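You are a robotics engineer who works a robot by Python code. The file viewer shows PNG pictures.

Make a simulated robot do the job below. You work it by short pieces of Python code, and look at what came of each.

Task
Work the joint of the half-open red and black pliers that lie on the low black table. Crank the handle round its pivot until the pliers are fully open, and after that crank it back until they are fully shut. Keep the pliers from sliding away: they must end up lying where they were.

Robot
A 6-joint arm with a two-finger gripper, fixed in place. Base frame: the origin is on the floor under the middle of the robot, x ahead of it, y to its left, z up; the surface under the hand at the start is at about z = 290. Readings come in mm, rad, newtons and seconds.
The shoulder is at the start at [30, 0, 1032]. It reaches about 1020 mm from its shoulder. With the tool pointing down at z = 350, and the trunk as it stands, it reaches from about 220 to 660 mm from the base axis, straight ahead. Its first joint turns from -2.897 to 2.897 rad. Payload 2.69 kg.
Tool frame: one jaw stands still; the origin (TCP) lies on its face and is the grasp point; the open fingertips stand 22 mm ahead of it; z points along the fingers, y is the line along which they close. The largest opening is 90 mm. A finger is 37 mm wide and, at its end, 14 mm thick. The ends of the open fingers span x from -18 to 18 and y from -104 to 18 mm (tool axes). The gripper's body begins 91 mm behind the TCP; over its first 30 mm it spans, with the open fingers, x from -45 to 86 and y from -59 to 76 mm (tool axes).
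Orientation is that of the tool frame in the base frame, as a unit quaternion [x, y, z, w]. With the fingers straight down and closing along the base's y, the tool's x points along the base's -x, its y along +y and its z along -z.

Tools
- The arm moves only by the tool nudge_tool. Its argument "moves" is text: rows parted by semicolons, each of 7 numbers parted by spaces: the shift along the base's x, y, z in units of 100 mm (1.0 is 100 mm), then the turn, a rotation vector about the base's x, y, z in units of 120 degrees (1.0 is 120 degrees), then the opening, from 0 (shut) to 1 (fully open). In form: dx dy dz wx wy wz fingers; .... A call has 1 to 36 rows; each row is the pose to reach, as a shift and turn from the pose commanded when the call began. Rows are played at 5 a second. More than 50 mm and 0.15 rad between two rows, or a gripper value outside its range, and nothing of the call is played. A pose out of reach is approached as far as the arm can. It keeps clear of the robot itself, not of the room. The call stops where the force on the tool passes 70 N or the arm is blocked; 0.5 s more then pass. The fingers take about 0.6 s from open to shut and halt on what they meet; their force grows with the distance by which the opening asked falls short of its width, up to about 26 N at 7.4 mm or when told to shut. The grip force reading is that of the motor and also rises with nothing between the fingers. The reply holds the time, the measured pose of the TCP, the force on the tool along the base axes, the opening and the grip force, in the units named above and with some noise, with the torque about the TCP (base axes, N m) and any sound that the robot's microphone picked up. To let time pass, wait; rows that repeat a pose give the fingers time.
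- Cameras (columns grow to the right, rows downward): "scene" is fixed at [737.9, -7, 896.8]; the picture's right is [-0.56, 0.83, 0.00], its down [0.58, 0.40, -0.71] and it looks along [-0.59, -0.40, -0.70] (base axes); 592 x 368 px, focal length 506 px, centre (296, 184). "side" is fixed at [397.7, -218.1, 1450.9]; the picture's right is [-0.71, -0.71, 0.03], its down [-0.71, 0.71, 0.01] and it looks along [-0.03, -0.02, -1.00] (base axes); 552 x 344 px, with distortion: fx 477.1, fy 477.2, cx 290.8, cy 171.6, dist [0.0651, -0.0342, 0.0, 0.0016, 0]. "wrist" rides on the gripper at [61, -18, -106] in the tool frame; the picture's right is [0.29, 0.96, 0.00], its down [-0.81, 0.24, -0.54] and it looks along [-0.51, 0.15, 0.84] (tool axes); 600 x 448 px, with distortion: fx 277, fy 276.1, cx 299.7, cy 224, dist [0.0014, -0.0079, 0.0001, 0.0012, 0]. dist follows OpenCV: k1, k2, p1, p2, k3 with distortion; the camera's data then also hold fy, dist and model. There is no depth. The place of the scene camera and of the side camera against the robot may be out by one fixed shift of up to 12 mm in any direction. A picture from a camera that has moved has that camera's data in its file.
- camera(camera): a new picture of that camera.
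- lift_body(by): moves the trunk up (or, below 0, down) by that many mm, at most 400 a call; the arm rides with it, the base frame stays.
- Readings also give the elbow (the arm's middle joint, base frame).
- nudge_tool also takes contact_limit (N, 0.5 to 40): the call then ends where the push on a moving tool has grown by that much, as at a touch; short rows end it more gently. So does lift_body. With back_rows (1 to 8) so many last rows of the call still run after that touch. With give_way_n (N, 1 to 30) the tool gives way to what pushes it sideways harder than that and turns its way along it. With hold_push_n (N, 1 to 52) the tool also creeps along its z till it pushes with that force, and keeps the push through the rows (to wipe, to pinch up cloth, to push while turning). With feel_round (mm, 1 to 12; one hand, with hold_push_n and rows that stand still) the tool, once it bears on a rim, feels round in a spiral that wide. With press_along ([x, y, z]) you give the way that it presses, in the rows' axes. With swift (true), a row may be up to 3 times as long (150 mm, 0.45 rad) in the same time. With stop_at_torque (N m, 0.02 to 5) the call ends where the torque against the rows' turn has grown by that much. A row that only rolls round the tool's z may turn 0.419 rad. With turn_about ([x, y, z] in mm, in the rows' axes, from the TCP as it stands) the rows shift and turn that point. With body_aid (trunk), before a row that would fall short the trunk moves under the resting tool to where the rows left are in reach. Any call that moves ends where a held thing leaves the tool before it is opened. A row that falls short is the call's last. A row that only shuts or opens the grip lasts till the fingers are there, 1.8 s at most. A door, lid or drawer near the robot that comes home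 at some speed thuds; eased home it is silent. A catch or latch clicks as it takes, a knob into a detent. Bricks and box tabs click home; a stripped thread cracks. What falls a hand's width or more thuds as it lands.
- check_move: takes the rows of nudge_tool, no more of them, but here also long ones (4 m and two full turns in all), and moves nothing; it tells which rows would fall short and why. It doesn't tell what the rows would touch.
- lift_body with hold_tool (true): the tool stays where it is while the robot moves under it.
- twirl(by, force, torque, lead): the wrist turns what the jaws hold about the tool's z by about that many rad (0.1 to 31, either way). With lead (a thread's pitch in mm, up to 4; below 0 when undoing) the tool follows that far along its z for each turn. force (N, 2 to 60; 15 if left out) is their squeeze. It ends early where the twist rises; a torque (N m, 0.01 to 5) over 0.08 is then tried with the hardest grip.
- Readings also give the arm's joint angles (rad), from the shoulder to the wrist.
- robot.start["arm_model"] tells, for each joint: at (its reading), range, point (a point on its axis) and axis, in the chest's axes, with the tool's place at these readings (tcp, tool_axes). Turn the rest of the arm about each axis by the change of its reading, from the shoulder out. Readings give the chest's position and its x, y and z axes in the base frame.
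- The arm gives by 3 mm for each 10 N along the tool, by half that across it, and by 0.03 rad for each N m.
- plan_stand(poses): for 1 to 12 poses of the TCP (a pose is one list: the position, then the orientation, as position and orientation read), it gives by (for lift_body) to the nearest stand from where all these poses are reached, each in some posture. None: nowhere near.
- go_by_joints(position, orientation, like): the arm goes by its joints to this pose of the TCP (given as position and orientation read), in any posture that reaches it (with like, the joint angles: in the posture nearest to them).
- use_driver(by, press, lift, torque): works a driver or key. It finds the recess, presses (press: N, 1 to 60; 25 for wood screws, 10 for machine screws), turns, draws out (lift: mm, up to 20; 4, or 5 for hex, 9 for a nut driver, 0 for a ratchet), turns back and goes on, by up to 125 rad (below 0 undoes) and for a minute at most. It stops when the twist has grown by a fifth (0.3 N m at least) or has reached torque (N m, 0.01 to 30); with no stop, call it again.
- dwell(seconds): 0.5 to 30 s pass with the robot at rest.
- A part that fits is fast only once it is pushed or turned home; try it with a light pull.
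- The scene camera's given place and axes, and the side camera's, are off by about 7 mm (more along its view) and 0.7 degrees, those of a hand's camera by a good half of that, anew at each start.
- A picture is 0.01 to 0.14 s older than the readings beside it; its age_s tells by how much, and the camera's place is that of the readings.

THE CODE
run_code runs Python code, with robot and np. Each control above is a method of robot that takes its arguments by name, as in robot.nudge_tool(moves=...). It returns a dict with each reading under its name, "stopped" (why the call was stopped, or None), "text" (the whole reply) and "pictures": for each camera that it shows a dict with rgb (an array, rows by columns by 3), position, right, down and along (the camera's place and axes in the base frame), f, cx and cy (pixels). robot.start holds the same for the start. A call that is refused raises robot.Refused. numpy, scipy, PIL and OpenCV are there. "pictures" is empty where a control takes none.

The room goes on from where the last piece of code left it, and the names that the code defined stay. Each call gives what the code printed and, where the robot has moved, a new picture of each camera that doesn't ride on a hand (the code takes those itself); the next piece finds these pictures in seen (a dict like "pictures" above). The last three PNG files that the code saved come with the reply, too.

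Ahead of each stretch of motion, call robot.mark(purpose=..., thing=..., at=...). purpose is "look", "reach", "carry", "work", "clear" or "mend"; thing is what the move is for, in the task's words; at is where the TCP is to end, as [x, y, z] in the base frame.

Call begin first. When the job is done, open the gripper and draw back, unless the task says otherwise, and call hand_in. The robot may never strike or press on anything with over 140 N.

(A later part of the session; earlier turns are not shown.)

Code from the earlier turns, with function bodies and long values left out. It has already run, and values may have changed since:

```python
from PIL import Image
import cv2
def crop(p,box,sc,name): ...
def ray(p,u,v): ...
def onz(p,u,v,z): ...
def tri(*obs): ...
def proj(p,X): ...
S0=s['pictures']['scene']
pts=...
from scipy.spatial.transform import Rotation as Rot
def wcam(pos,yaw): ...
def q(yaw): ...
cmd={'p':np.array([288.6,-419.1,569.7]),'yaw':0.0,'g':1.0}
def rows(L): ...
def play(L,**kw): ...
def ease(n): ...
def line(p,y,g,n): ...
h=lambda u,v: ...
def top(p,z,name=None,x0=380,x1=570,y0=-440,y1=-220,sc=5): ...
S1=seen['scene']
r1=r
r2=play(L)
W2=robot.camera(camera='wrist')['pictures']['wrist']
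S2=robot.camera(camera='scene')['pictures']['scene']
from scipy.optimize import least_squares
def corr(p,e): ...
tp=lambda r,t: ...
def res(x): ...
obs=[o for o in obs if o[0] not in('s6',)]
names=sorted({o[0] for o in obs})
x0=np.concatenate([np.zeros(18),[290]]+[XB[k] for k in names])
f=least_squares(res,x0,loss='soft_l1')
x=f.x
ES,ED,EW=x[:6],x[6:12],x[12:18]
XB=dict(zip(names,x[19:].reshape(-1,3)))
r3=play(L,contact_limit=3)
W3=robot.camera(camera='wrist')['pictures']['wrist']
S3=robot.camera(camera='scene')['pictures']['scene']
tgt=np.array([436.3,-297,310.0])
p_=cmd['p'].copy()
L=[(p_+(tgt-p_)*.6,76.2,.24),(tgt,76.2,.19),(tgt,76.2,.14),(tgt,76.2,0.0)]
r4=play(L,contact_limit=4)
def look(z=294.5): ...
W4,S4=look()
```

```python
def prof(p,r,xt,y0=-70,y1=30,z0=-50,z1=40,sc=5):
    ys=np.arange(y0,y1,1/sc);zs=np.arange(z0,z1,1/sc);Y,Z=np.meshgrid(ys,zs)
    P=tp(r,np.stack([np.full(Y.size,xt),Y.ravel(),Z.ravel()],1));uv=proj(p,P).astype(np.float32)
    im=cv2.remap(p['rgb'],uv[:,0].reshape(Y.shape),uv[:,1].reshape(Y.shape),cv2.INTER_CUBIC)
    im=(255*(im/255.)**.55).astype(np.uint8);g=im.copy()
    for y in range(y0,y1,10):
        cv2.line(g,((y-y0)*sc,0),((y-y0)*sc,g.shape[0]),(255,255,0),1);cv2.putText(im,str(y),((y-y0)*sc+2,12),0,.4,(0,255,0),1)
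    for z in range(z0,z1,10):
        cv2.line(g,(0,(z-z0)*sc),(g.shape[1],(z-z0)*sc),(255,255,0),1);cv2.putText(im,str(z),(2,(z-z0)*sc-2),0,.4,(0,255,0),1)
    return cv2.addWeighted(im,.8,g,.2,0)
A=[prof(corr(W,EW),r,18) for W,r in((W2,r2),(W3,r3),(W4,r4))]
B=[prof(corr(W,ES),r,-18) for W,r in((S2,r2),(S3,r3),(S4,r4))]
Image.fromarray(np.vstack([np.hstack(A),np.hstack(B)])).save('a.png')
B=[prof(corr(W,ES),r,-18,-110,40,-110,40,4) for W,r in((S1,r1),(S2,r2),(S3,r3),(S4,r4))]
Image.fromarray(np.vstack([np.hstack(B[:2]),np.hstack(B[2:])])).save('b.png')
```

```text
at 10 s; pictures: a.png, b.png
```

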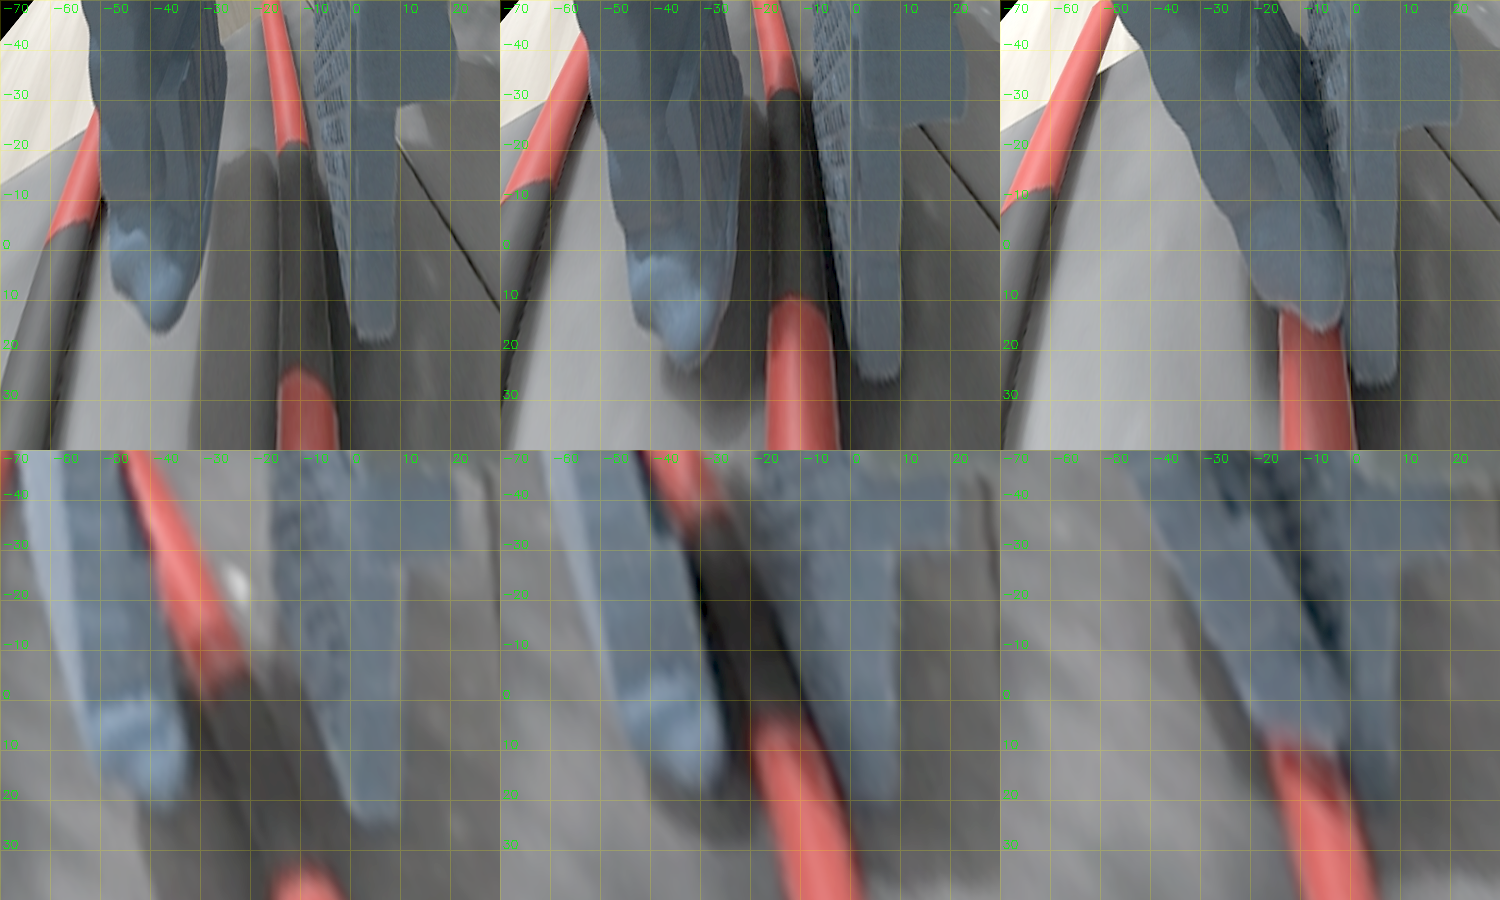

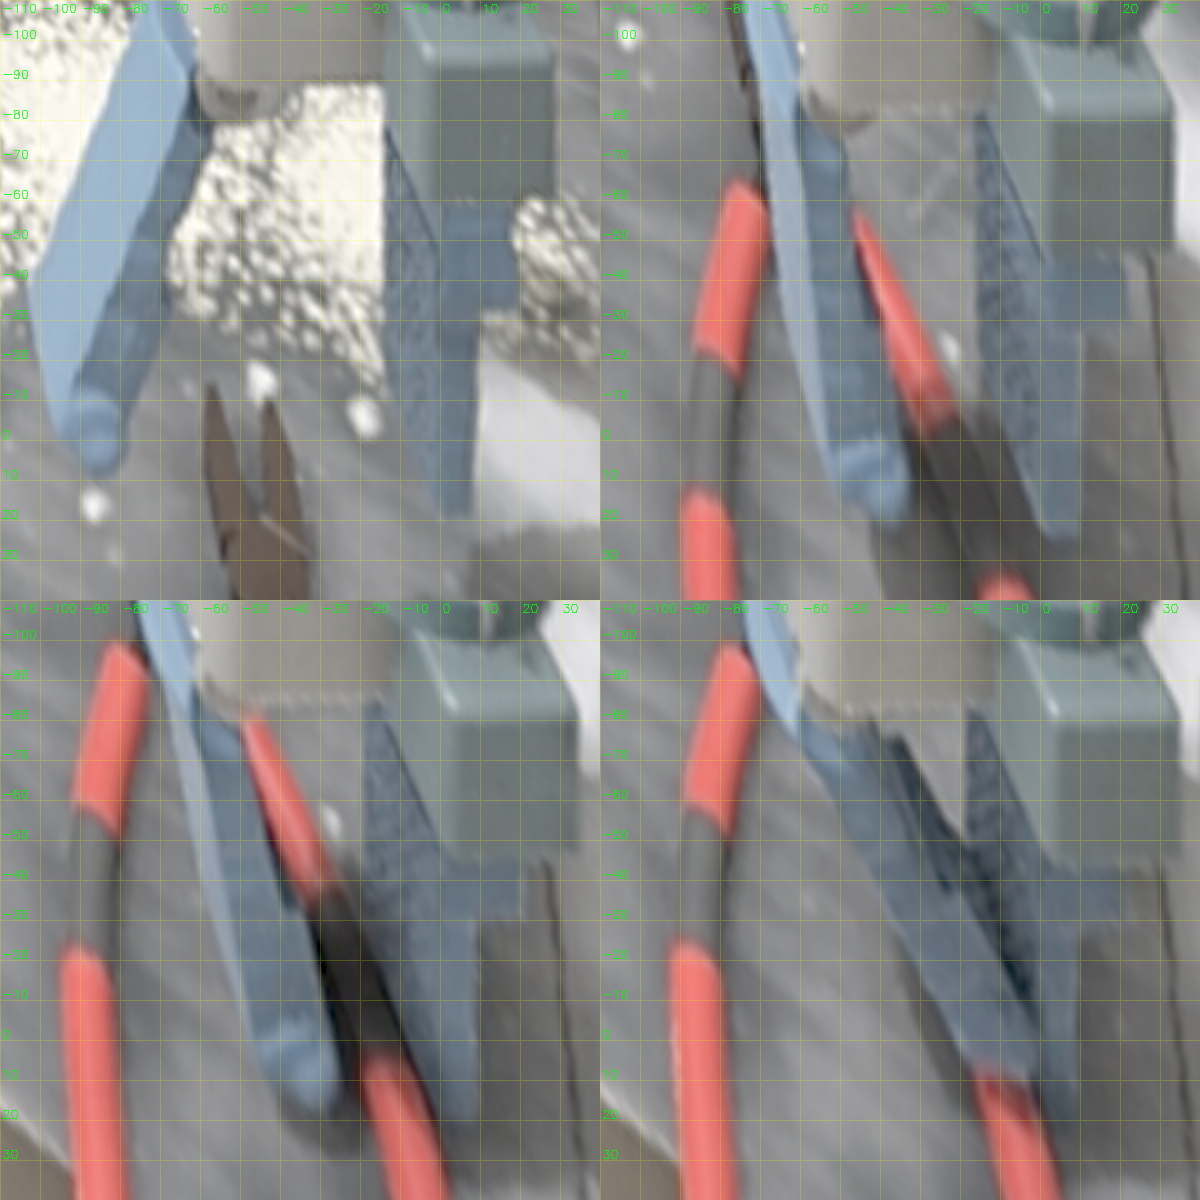

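```python
def RT(yaw,tilt):
    return Rot.from_euler('z',yaw,degrees=True)*Rot.from_quat([0,1,0,0])*Rot.from_euler('x',-tilt,degrees=True)
print(RT(76.2,12).apply([0,0,1]),RT(76.2,12).apply([0,1,0]))
C={'p':np.array([436.1,-297,311.3]),'R':RT(76.2,0)}
def rows2(L):
    return '; '.join('%.4f %.4f %.4f %.5f %.5f %.5f %.3f'%(*((p-C['p'])/100),*(np.degrees((R*C['R'].inv()).as_rotvec())/120),g) for p,R,g in L)
def play2(L,**kw):
    r=robot.nudge_tool(moves=rows2(L),**kw);C['p']=L[-1][0].copy();C['R']=L[-1][1];print(r['text']);return r
def tipPose(tip,yaw,tilt,g):
    R=RT(yaw,tilt);return (np.array(tip,float)-R.apply([0,0,22]),R,g)
PV=np.array([440,-379.,0])
def about(p,a):return PV+Rot.from_euler('z',a,degrees=True).apply(np.array(p)-PV)
T=np.array([433.3,-296.3,287])
chk=robot.check_move(moves=rows2([tipPose(about(T,a),76.2+a,12,.16) for a in(0,15,30,0,-20)]))['text'];print(chk)
assert RT(76.2,12).apply([0,1,0])[2]>0 and 'every row' in chk
robot.mark(purpose='mend',thing='handle of the red and black pliers',at=list(tipPose(T,76.2,12,0)[0]))
t0=np.array([436.1,-297,289.3]);t1=np.array([433.3,-296.3,290.0])
L=[tipPose(t0,76.2,0,.165)]+[tipPose(t0+(t1-t0)*a,76.2,12*a,.165) for a in ease(5)]+[tipPose(t1-[0,0,d],76.2,12,.165) for d in np.arange(.8,6.5,.8)]
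r5=play2(L,contact_limit=3)
print(tp(r5,(0,0,22)))
W5,S5=look()
```

```text
[-0.2   0.05 -0.98] [-0.95  0.23  0.21]
every row is in reach
time: 11.2
position: [436.8, -298.0, 313.1]
orientation: [-0.618, 0.786, 0.027, -0.019]
ft_force: [0.3, -0.4, -0.6]
ft_torque: [-0.01, 0.01, -0.02]
width: 14.9
grasp_force: 0.1
joint angles: [0.621, 1.785, 0.0, 1.11, -0.072, 0.305, -1.885]
elbow: [343.7, -224.3, 906.3]
joints allow a turn about the tool's z of: [4.887, -1.047]
trunk travel left (down, up): [-100.0, 440.0]
chest position: [3.4, -1.6, 1031.7]
chest axes: [[1.0, 0.0, -0.0031], [0.0, 1.0, 0.0019], [0.0031, -0.0019, 1.0]]
stopped in row 4: the force on the tool changed by as much as was asked; the commanded pose now lies on the row's line, as far along as the tool got
[ 435.41 -297.58  291.15]
at 11 s; pictures: scene, side, a.png, b.png, c.png
```

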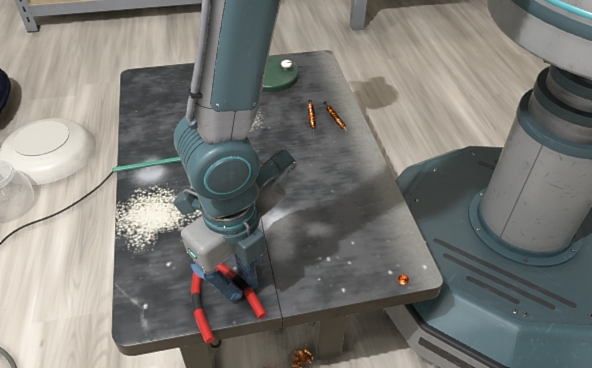

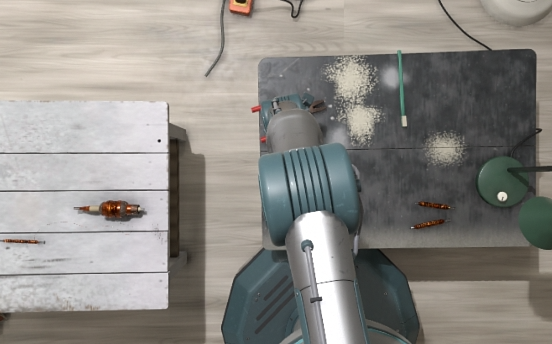

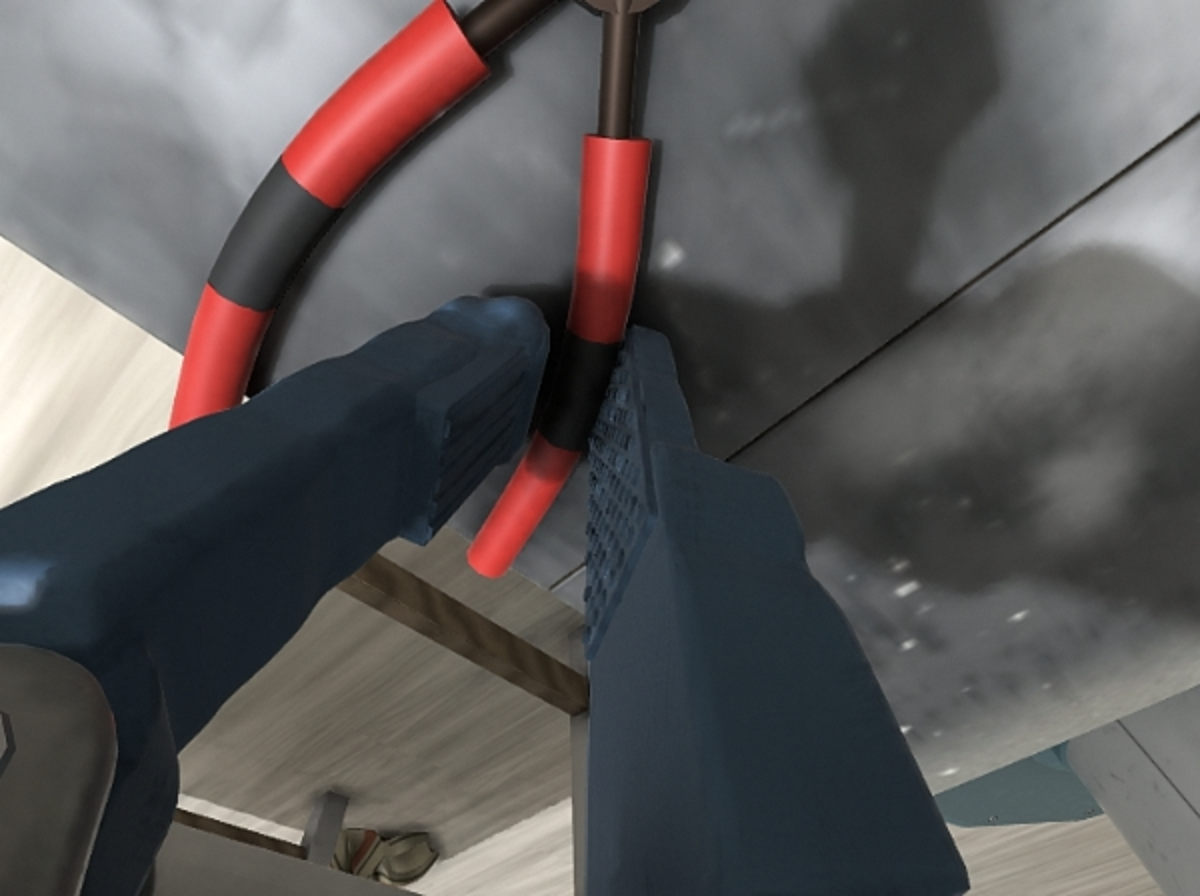

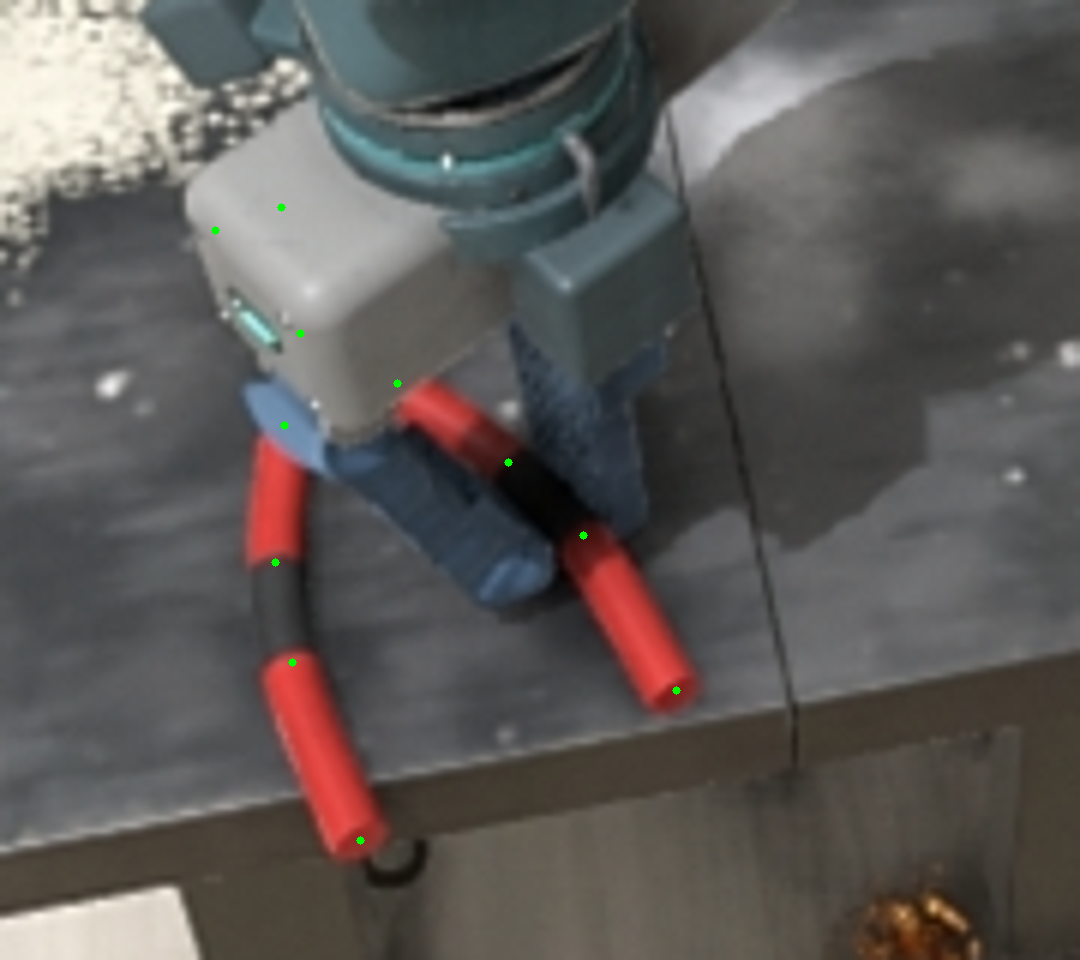

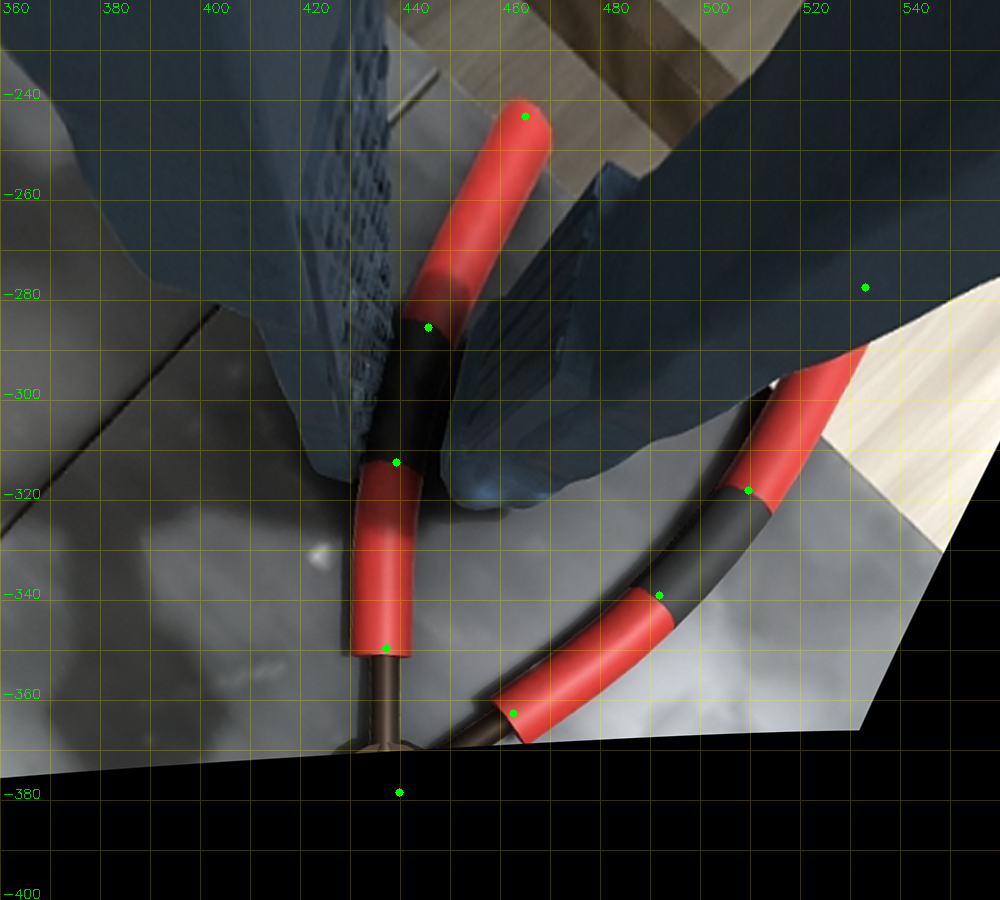

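```python
def meas(n=5):
    rs=[robot.camera(camera='wrist') for i in range(n)]
    p=np.mean([a['position'] for a in rs],0);R=Rot.from_quat([a['orientation'] for a in rs]).mean();F=np.mean([a['ft_force'] for a in rs],0)
    e=(R*Rot.from_quat([0,1,0,0]).inv()).as_euler('ZXY',degrees=True)
    print('tcp',p,'tip',p+R.apply([0,0,22]),'yaw,tilt,pitch',e,'F',F,'T',np.mean([a['ft_torque'] for a in rs],0));return p,R
try:
    p,R=meas()
except KeyError as e:
    print('no readings',e);p=np.array(r5['position']);R=Rot.from_quat(r5['orientation'])
e=(R*Rot.from_quat([0,1,0,0]).inv()).as_euler('ZXY',degrees=True);print(e)
th=abs(e[1]);C['p']=p;C['R']=RT(76.2,th)
t0=p+C['R'].apply([0,0,22]);t1=np.array([433.0,-296.5,t0[2]+1.5])
L=[tipPose(t0+(t1-t0)*min(1,a*2),76.2,th+(12-th)*a,.165) for a in ease(5)]+[tipPose(t1-[0,0,d],76.2,12,.165) for d in np.arange(.7,8.5,.7)]
r6=play2(L,contact_limit=4)
print(tp(r6,(0,0,22)),t1)
W6,S6=look()
```

```text
no readings 'position'
[76.36  3.78 -0.2 ]
time: 13.8
position: [436.8, -298.4, 311.7]
orientation: [-0.614, 0.782, 0.091, -0.065]
ft_force: [0.7, 0.6, 1.4]
ft_torque: [-0.01, 0.02, -0.04]
width: 14.9
grasp_force: 0.1
joint angles: [0.599, 1.854, 0.0, 0.915, -0.127, 0.586, -1.817]
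elbow: [341.9, -210.8, 877.1]
joints allow a turn about the tool's z of: [4.712, -1.047]
trunk travel left (down, up): [-100.0, 440.0]
chest position: [3.4, -1.5, 1031.7]
chest axes: [[1.0, 0.0, -0.0031], [0.0, 1.0, 0.0019], [0.0031, -0.0019, 1.0]]
stopped in row 10: the force on the tool changed by as much as was asked; the commanded pose now lies on the row's line, as far along as the tool got
[ 432.11 -297.03  290.25] [ 433.   -296.5   292.65]
at 14 s; pictures: scene, side, a.png, b.png, c.png
```

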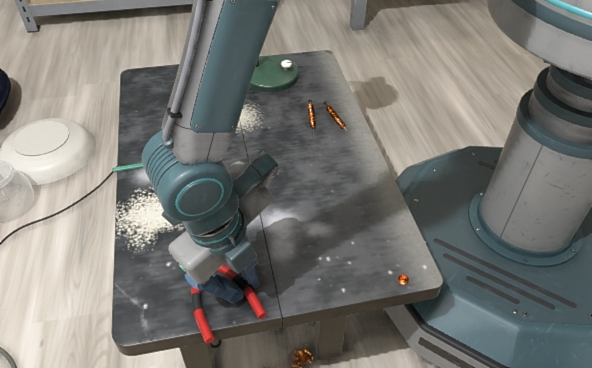

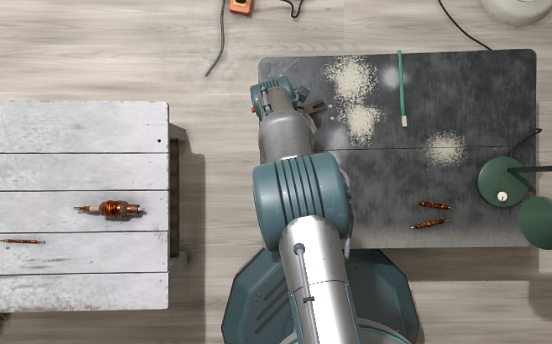

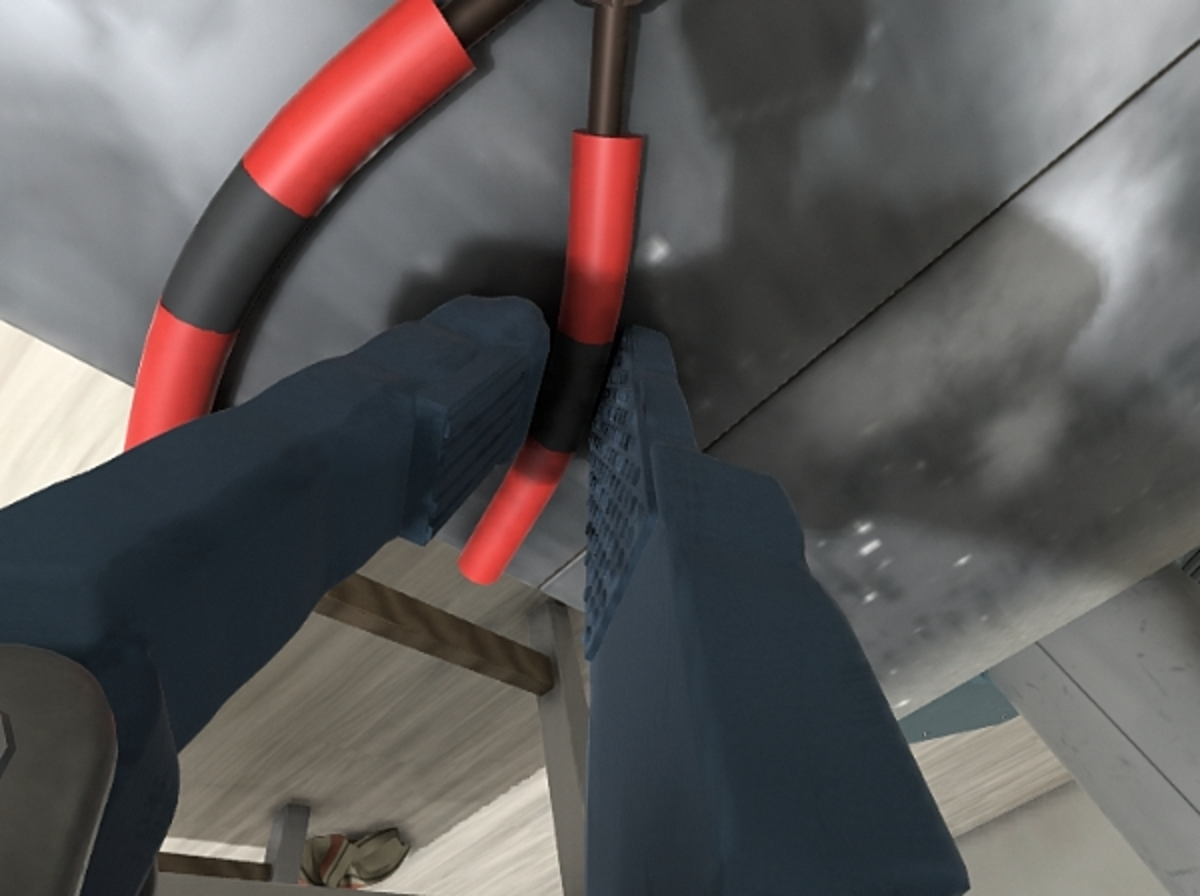

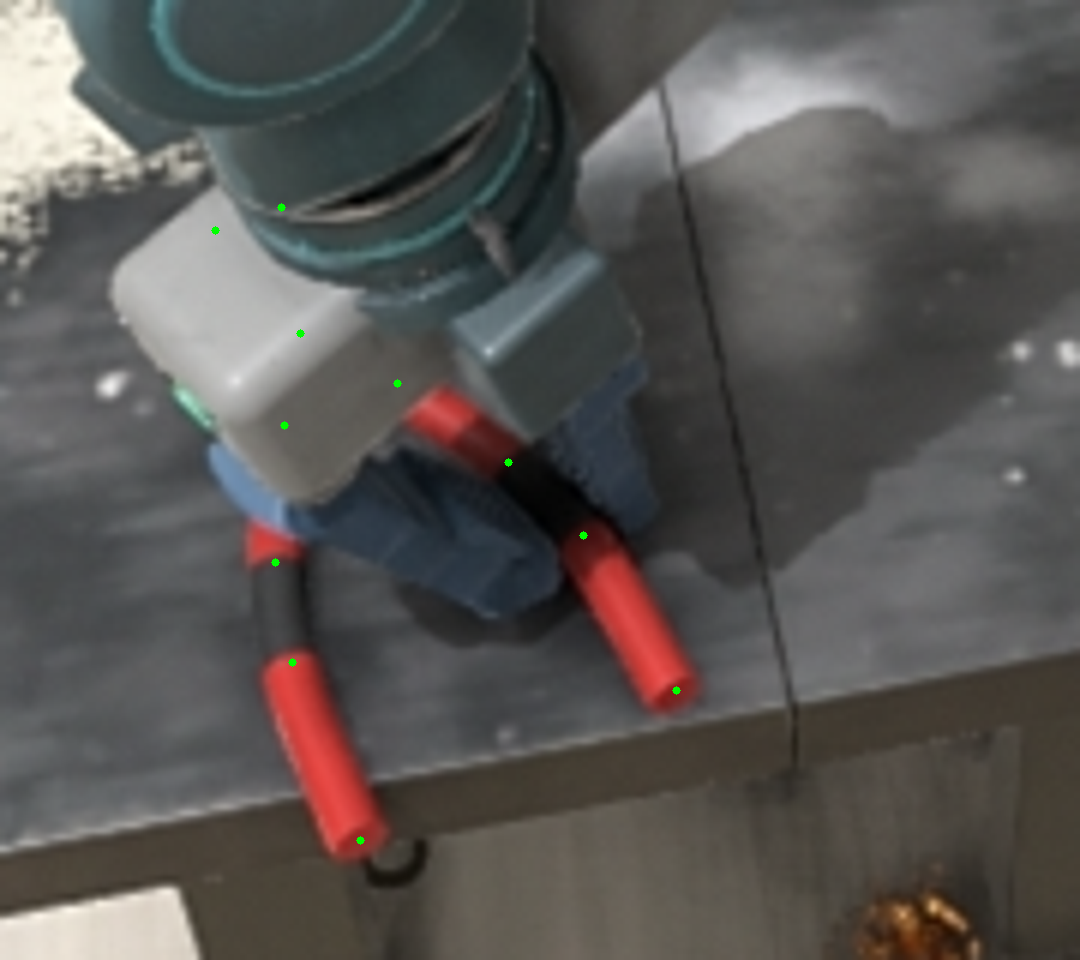

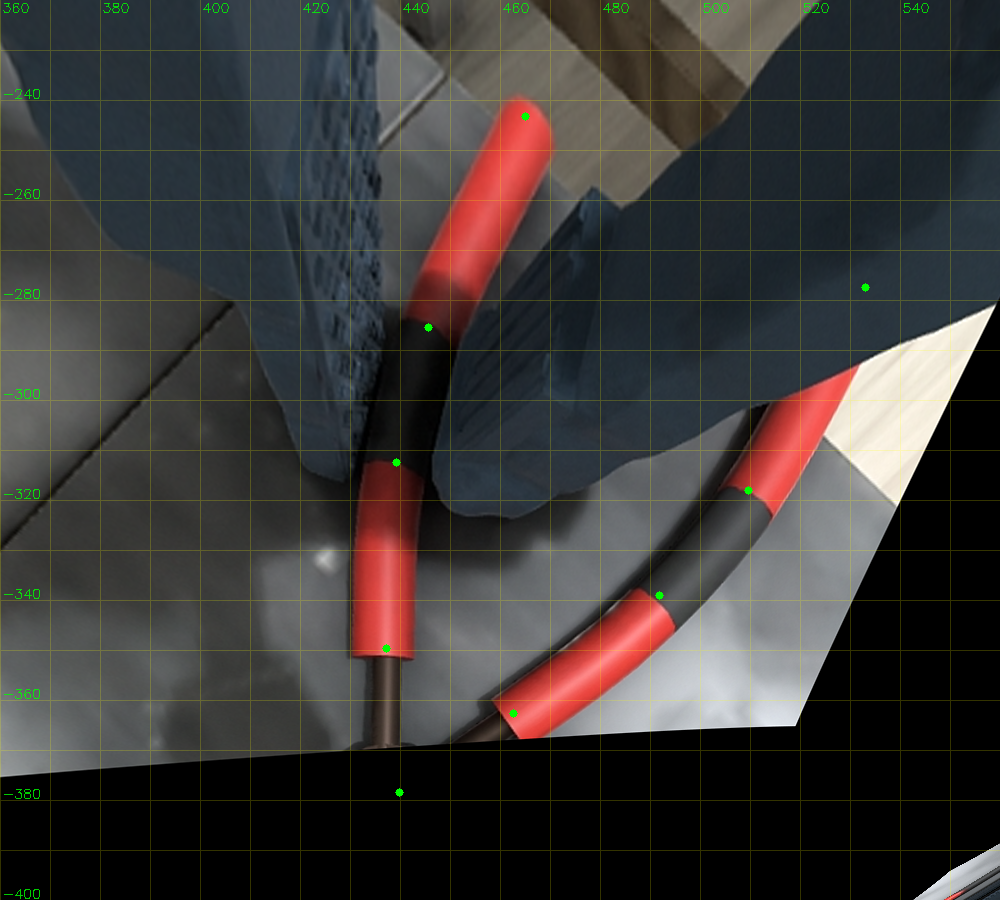

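```python
C['p']=np.array(r6['position']);C['R']=RT(76.2,12)
t0=C['p']+C['R'].apply([0,0,22]);TG=t0+[0.9,-0.2,0.5]
G=0.072
r7=play2([tipPose(TG,76.2,12,G)]*3)
print(tp(r7,(0,0,22)),TG)
W7,S7=look()
```

```text
time: 14.4
position: [437.5, -298.4, 312.0]
orientation: [-0.614, 0.781, 0.091, -0.065]
ft_force: [-0.3, 0.1, 0.3]
mean force: [0.25, -0.07, 0.26]
ft_torque: [0.05, -0.02, 0.07]
width: 8.4
grasp_force: 6.8
joint angles: [0.599, 1.855, 0.0, 0.909, -0.126, 0.592, -1.82]
elbow: [341.9, -210.8, 877.1]
joints allow a turn about the tool's z of: [4.712, -1.047]
trunk travel left (down, up): [-100.0, 440.0]
chest position: [3.5, -1.6, 1031.7]
chest axes: [[1.0, 0.0, -0.0032], [0.0, 1.0, 0.0019], [0.0032, -0.0019, 1.0]]
[ 432.81 -297.03  290.55] [ 433.26 -297.51  290.68]
at 14 s; pictures: scene, side, a.png, b.png, c.png
```

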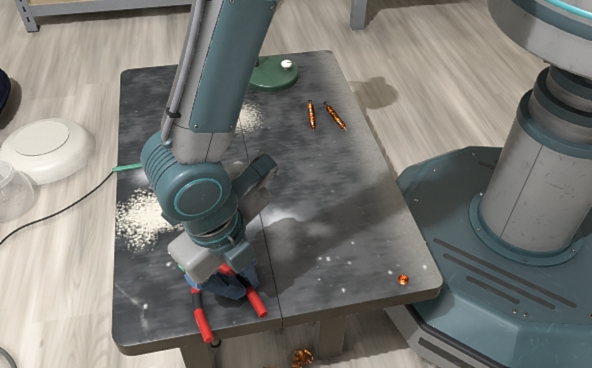

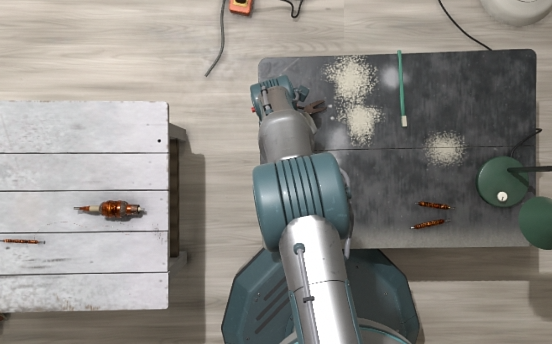

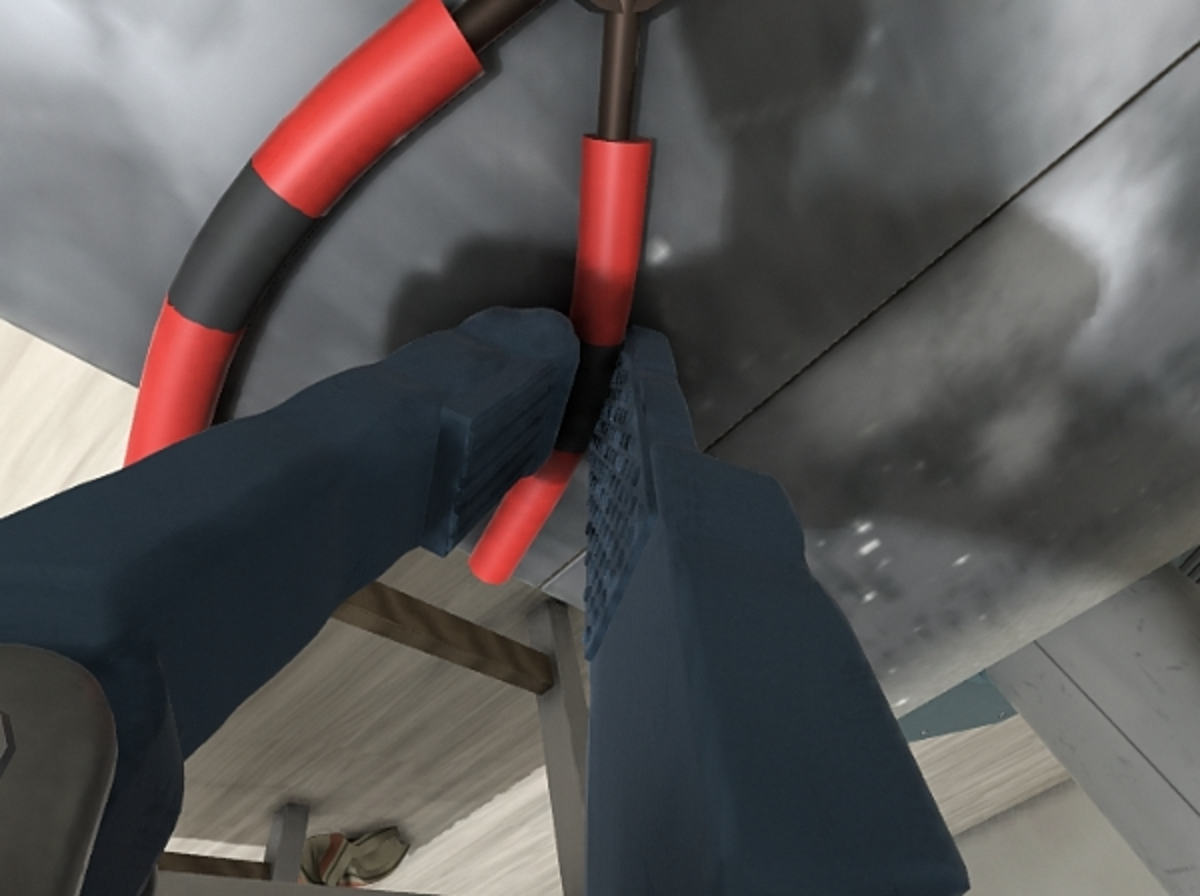

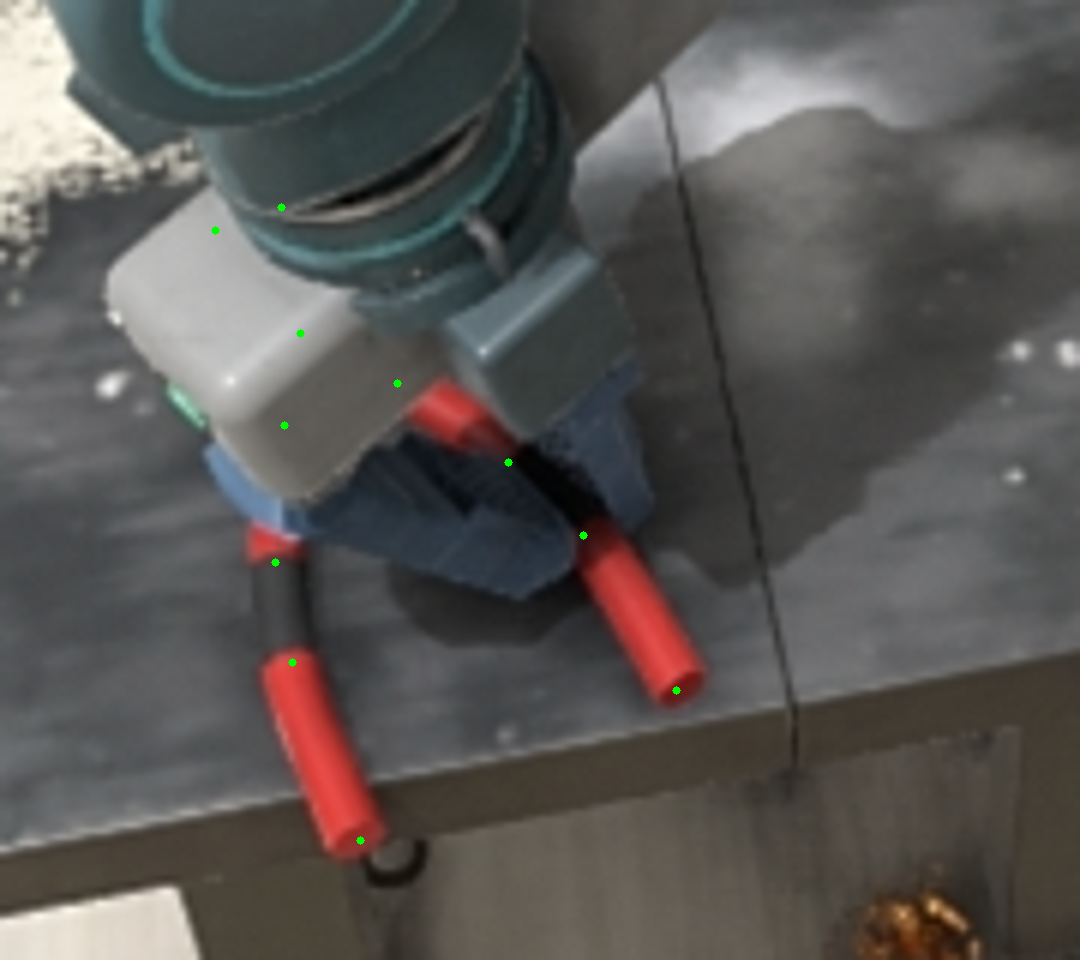

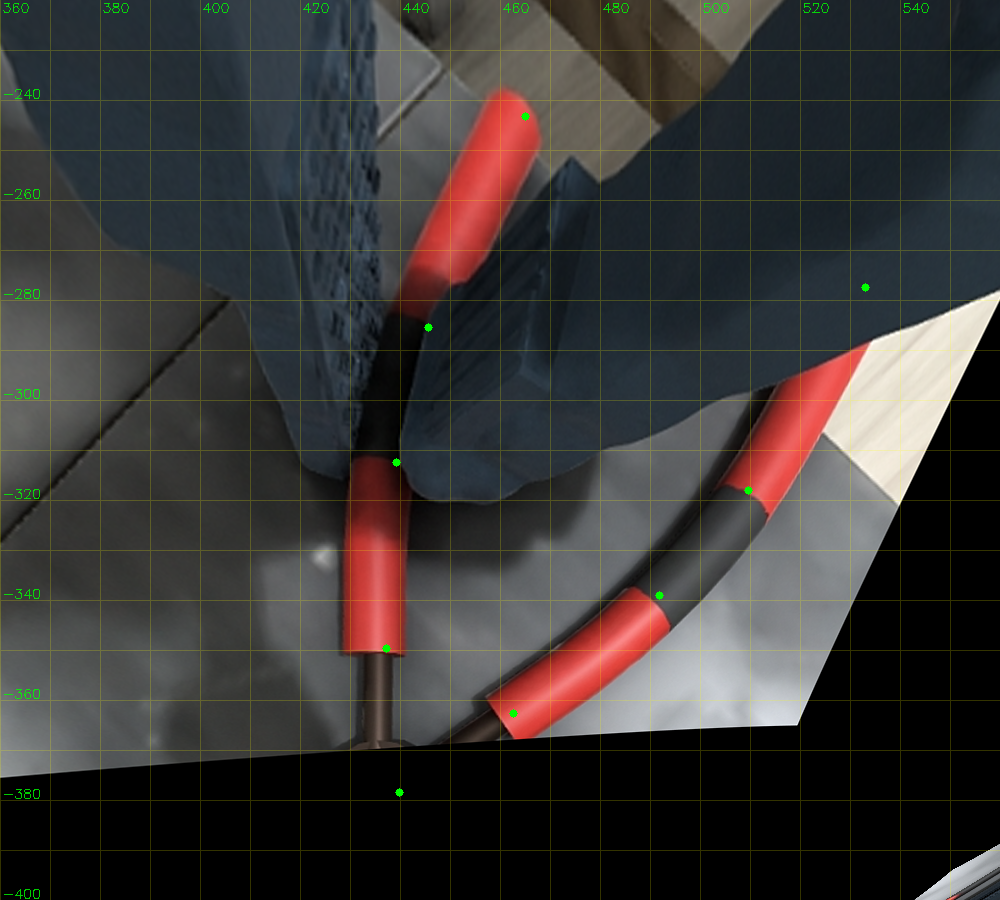

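```python
PV=np.array([438.,-379.8,0]);TG=TG+[0,0,0.4];ang=0.0
def crank(to,n,**kw):
    global ang
    L=[tipPose(about(TG,b),76.2+b,12,G) for b in ang+(to-ang)*ease(n)]
    r=play2(L,**kw);ang=to
    print('tip',tp(r,(0,0,22)),'want',about(TG,to),(Rot.from_quat(r['orientation'])*Rot.from_quat([0,1,0,0]).inv()).as_euler('ZXY',degrees=True));return r
def reds(S):
    im=cv2.resize(S['rgb'][220:360,160:360],None,fx=4,fy=4,interpolation=cv2.INTER_CUBIC).astype(int)
    m=((im[...,0]-im[...,1])>65).astype(np.uint8);n,lab=cv2.connectedComponents(m);c=corr(S,ES)
    for i in range(1,n):
        v,u=np.nonzero(lab==i)
        if len(u)<1500:continue
        u=160+(u+.5)/4-.5;v=220+(v+.5)/4-.5
        d=c['along']+np.outer((u-c['cx'])/c['f'],c['right'])+np.outer((v-c['cy'])/c['f'],c['down'])
        X=c['position']+d*((293.5-c['position'][2])/d[:,2])[:,None];m0=X.mean(0);e=np.linalg.svd(X[:,:2]-m0[:2],full_matrices=False)[2][0]
        print('  red',len(u),m0[:2],'bearing %.1f r %.1f dir %.1f'%(np.degrees(np.arctan2(m0[1]+378.5,m0[0]-440)),np.hypot(m0[1]+378.5,m0[0]-440),np.degrees(np.arctan2(e[1],e[0]))%180))
robot.mark(purpose='work',thing='handle of the red and black pliers',at=list(tipPose(about(TG,18),76.2+18,12,G)[0]))
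r8=crank(12,10)
W8,S8=look()
for S in(S0,S7,S8):reds(S);print()
```

```text
time: 16.7
position: [419.7, -300.2, 312.8]
orientation: [-0.693, 0.713, 0.085, -0.073]
ft_force: [0.3, 0.5, -1.0]
ft_torque: [0.01, 0.03, 0.03]
width: 8.4
grasp_force: 6.6
joint angles: [0.6, 1.824, 0.0, 1.005, -0.223, 0.517, -1.939]
elbow: [344.1, -214.4, 891.3]
joints allow a turn about the tool's z of: [4.887, -1.047]
trunk travel left (down, up): [-100.0, 440.0]
chest position: [3.5, -1.6, 1031.7]
chest axes: [[1.0, 0.0, -0.0032], [0.0, 1.0, 0.0019], [0.0032, -0.0019, 1.0]]
tip [ 414.82 -299.76  291.35] want [ 416.25 -300.29  291.08] [88.46 12.83 -0.8 ]
  red 3259 [ 438.05 -332.79] bearing 92.4 r 45.8 dir 87.0
  red 3194 [ 476.75 -352.92] bearing 34.8 r 44.8 dir 38.4
  red 4854 [ 455.37 -264.26] bearing 82.3 r 115.3 dir 64.0
  red 5448 [ 522.4  -297.25] bearing 44.6 r 115.7 dir 61.8

  red 3845 [ 455.13 -260.19] bearing 82.7 r 119.3 dir 63.3
  red 5317 [ 522.2  -298.58] bearing 44.2 r 114.6 dir 60.7

  red 2847 [ 475.94 -352.04] bearing 36.4 r 44.6 dir 41.8
  red 2645 [ 431.22 -254.92] bearing 94.1 r 123.9 dir 71.6
  red 5397 [ 520.06 -296.65] bearing 45.6 r 114.5 dir 62.2
at 17 s; pictures: scene, side, a.png, b.png, c.png
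```

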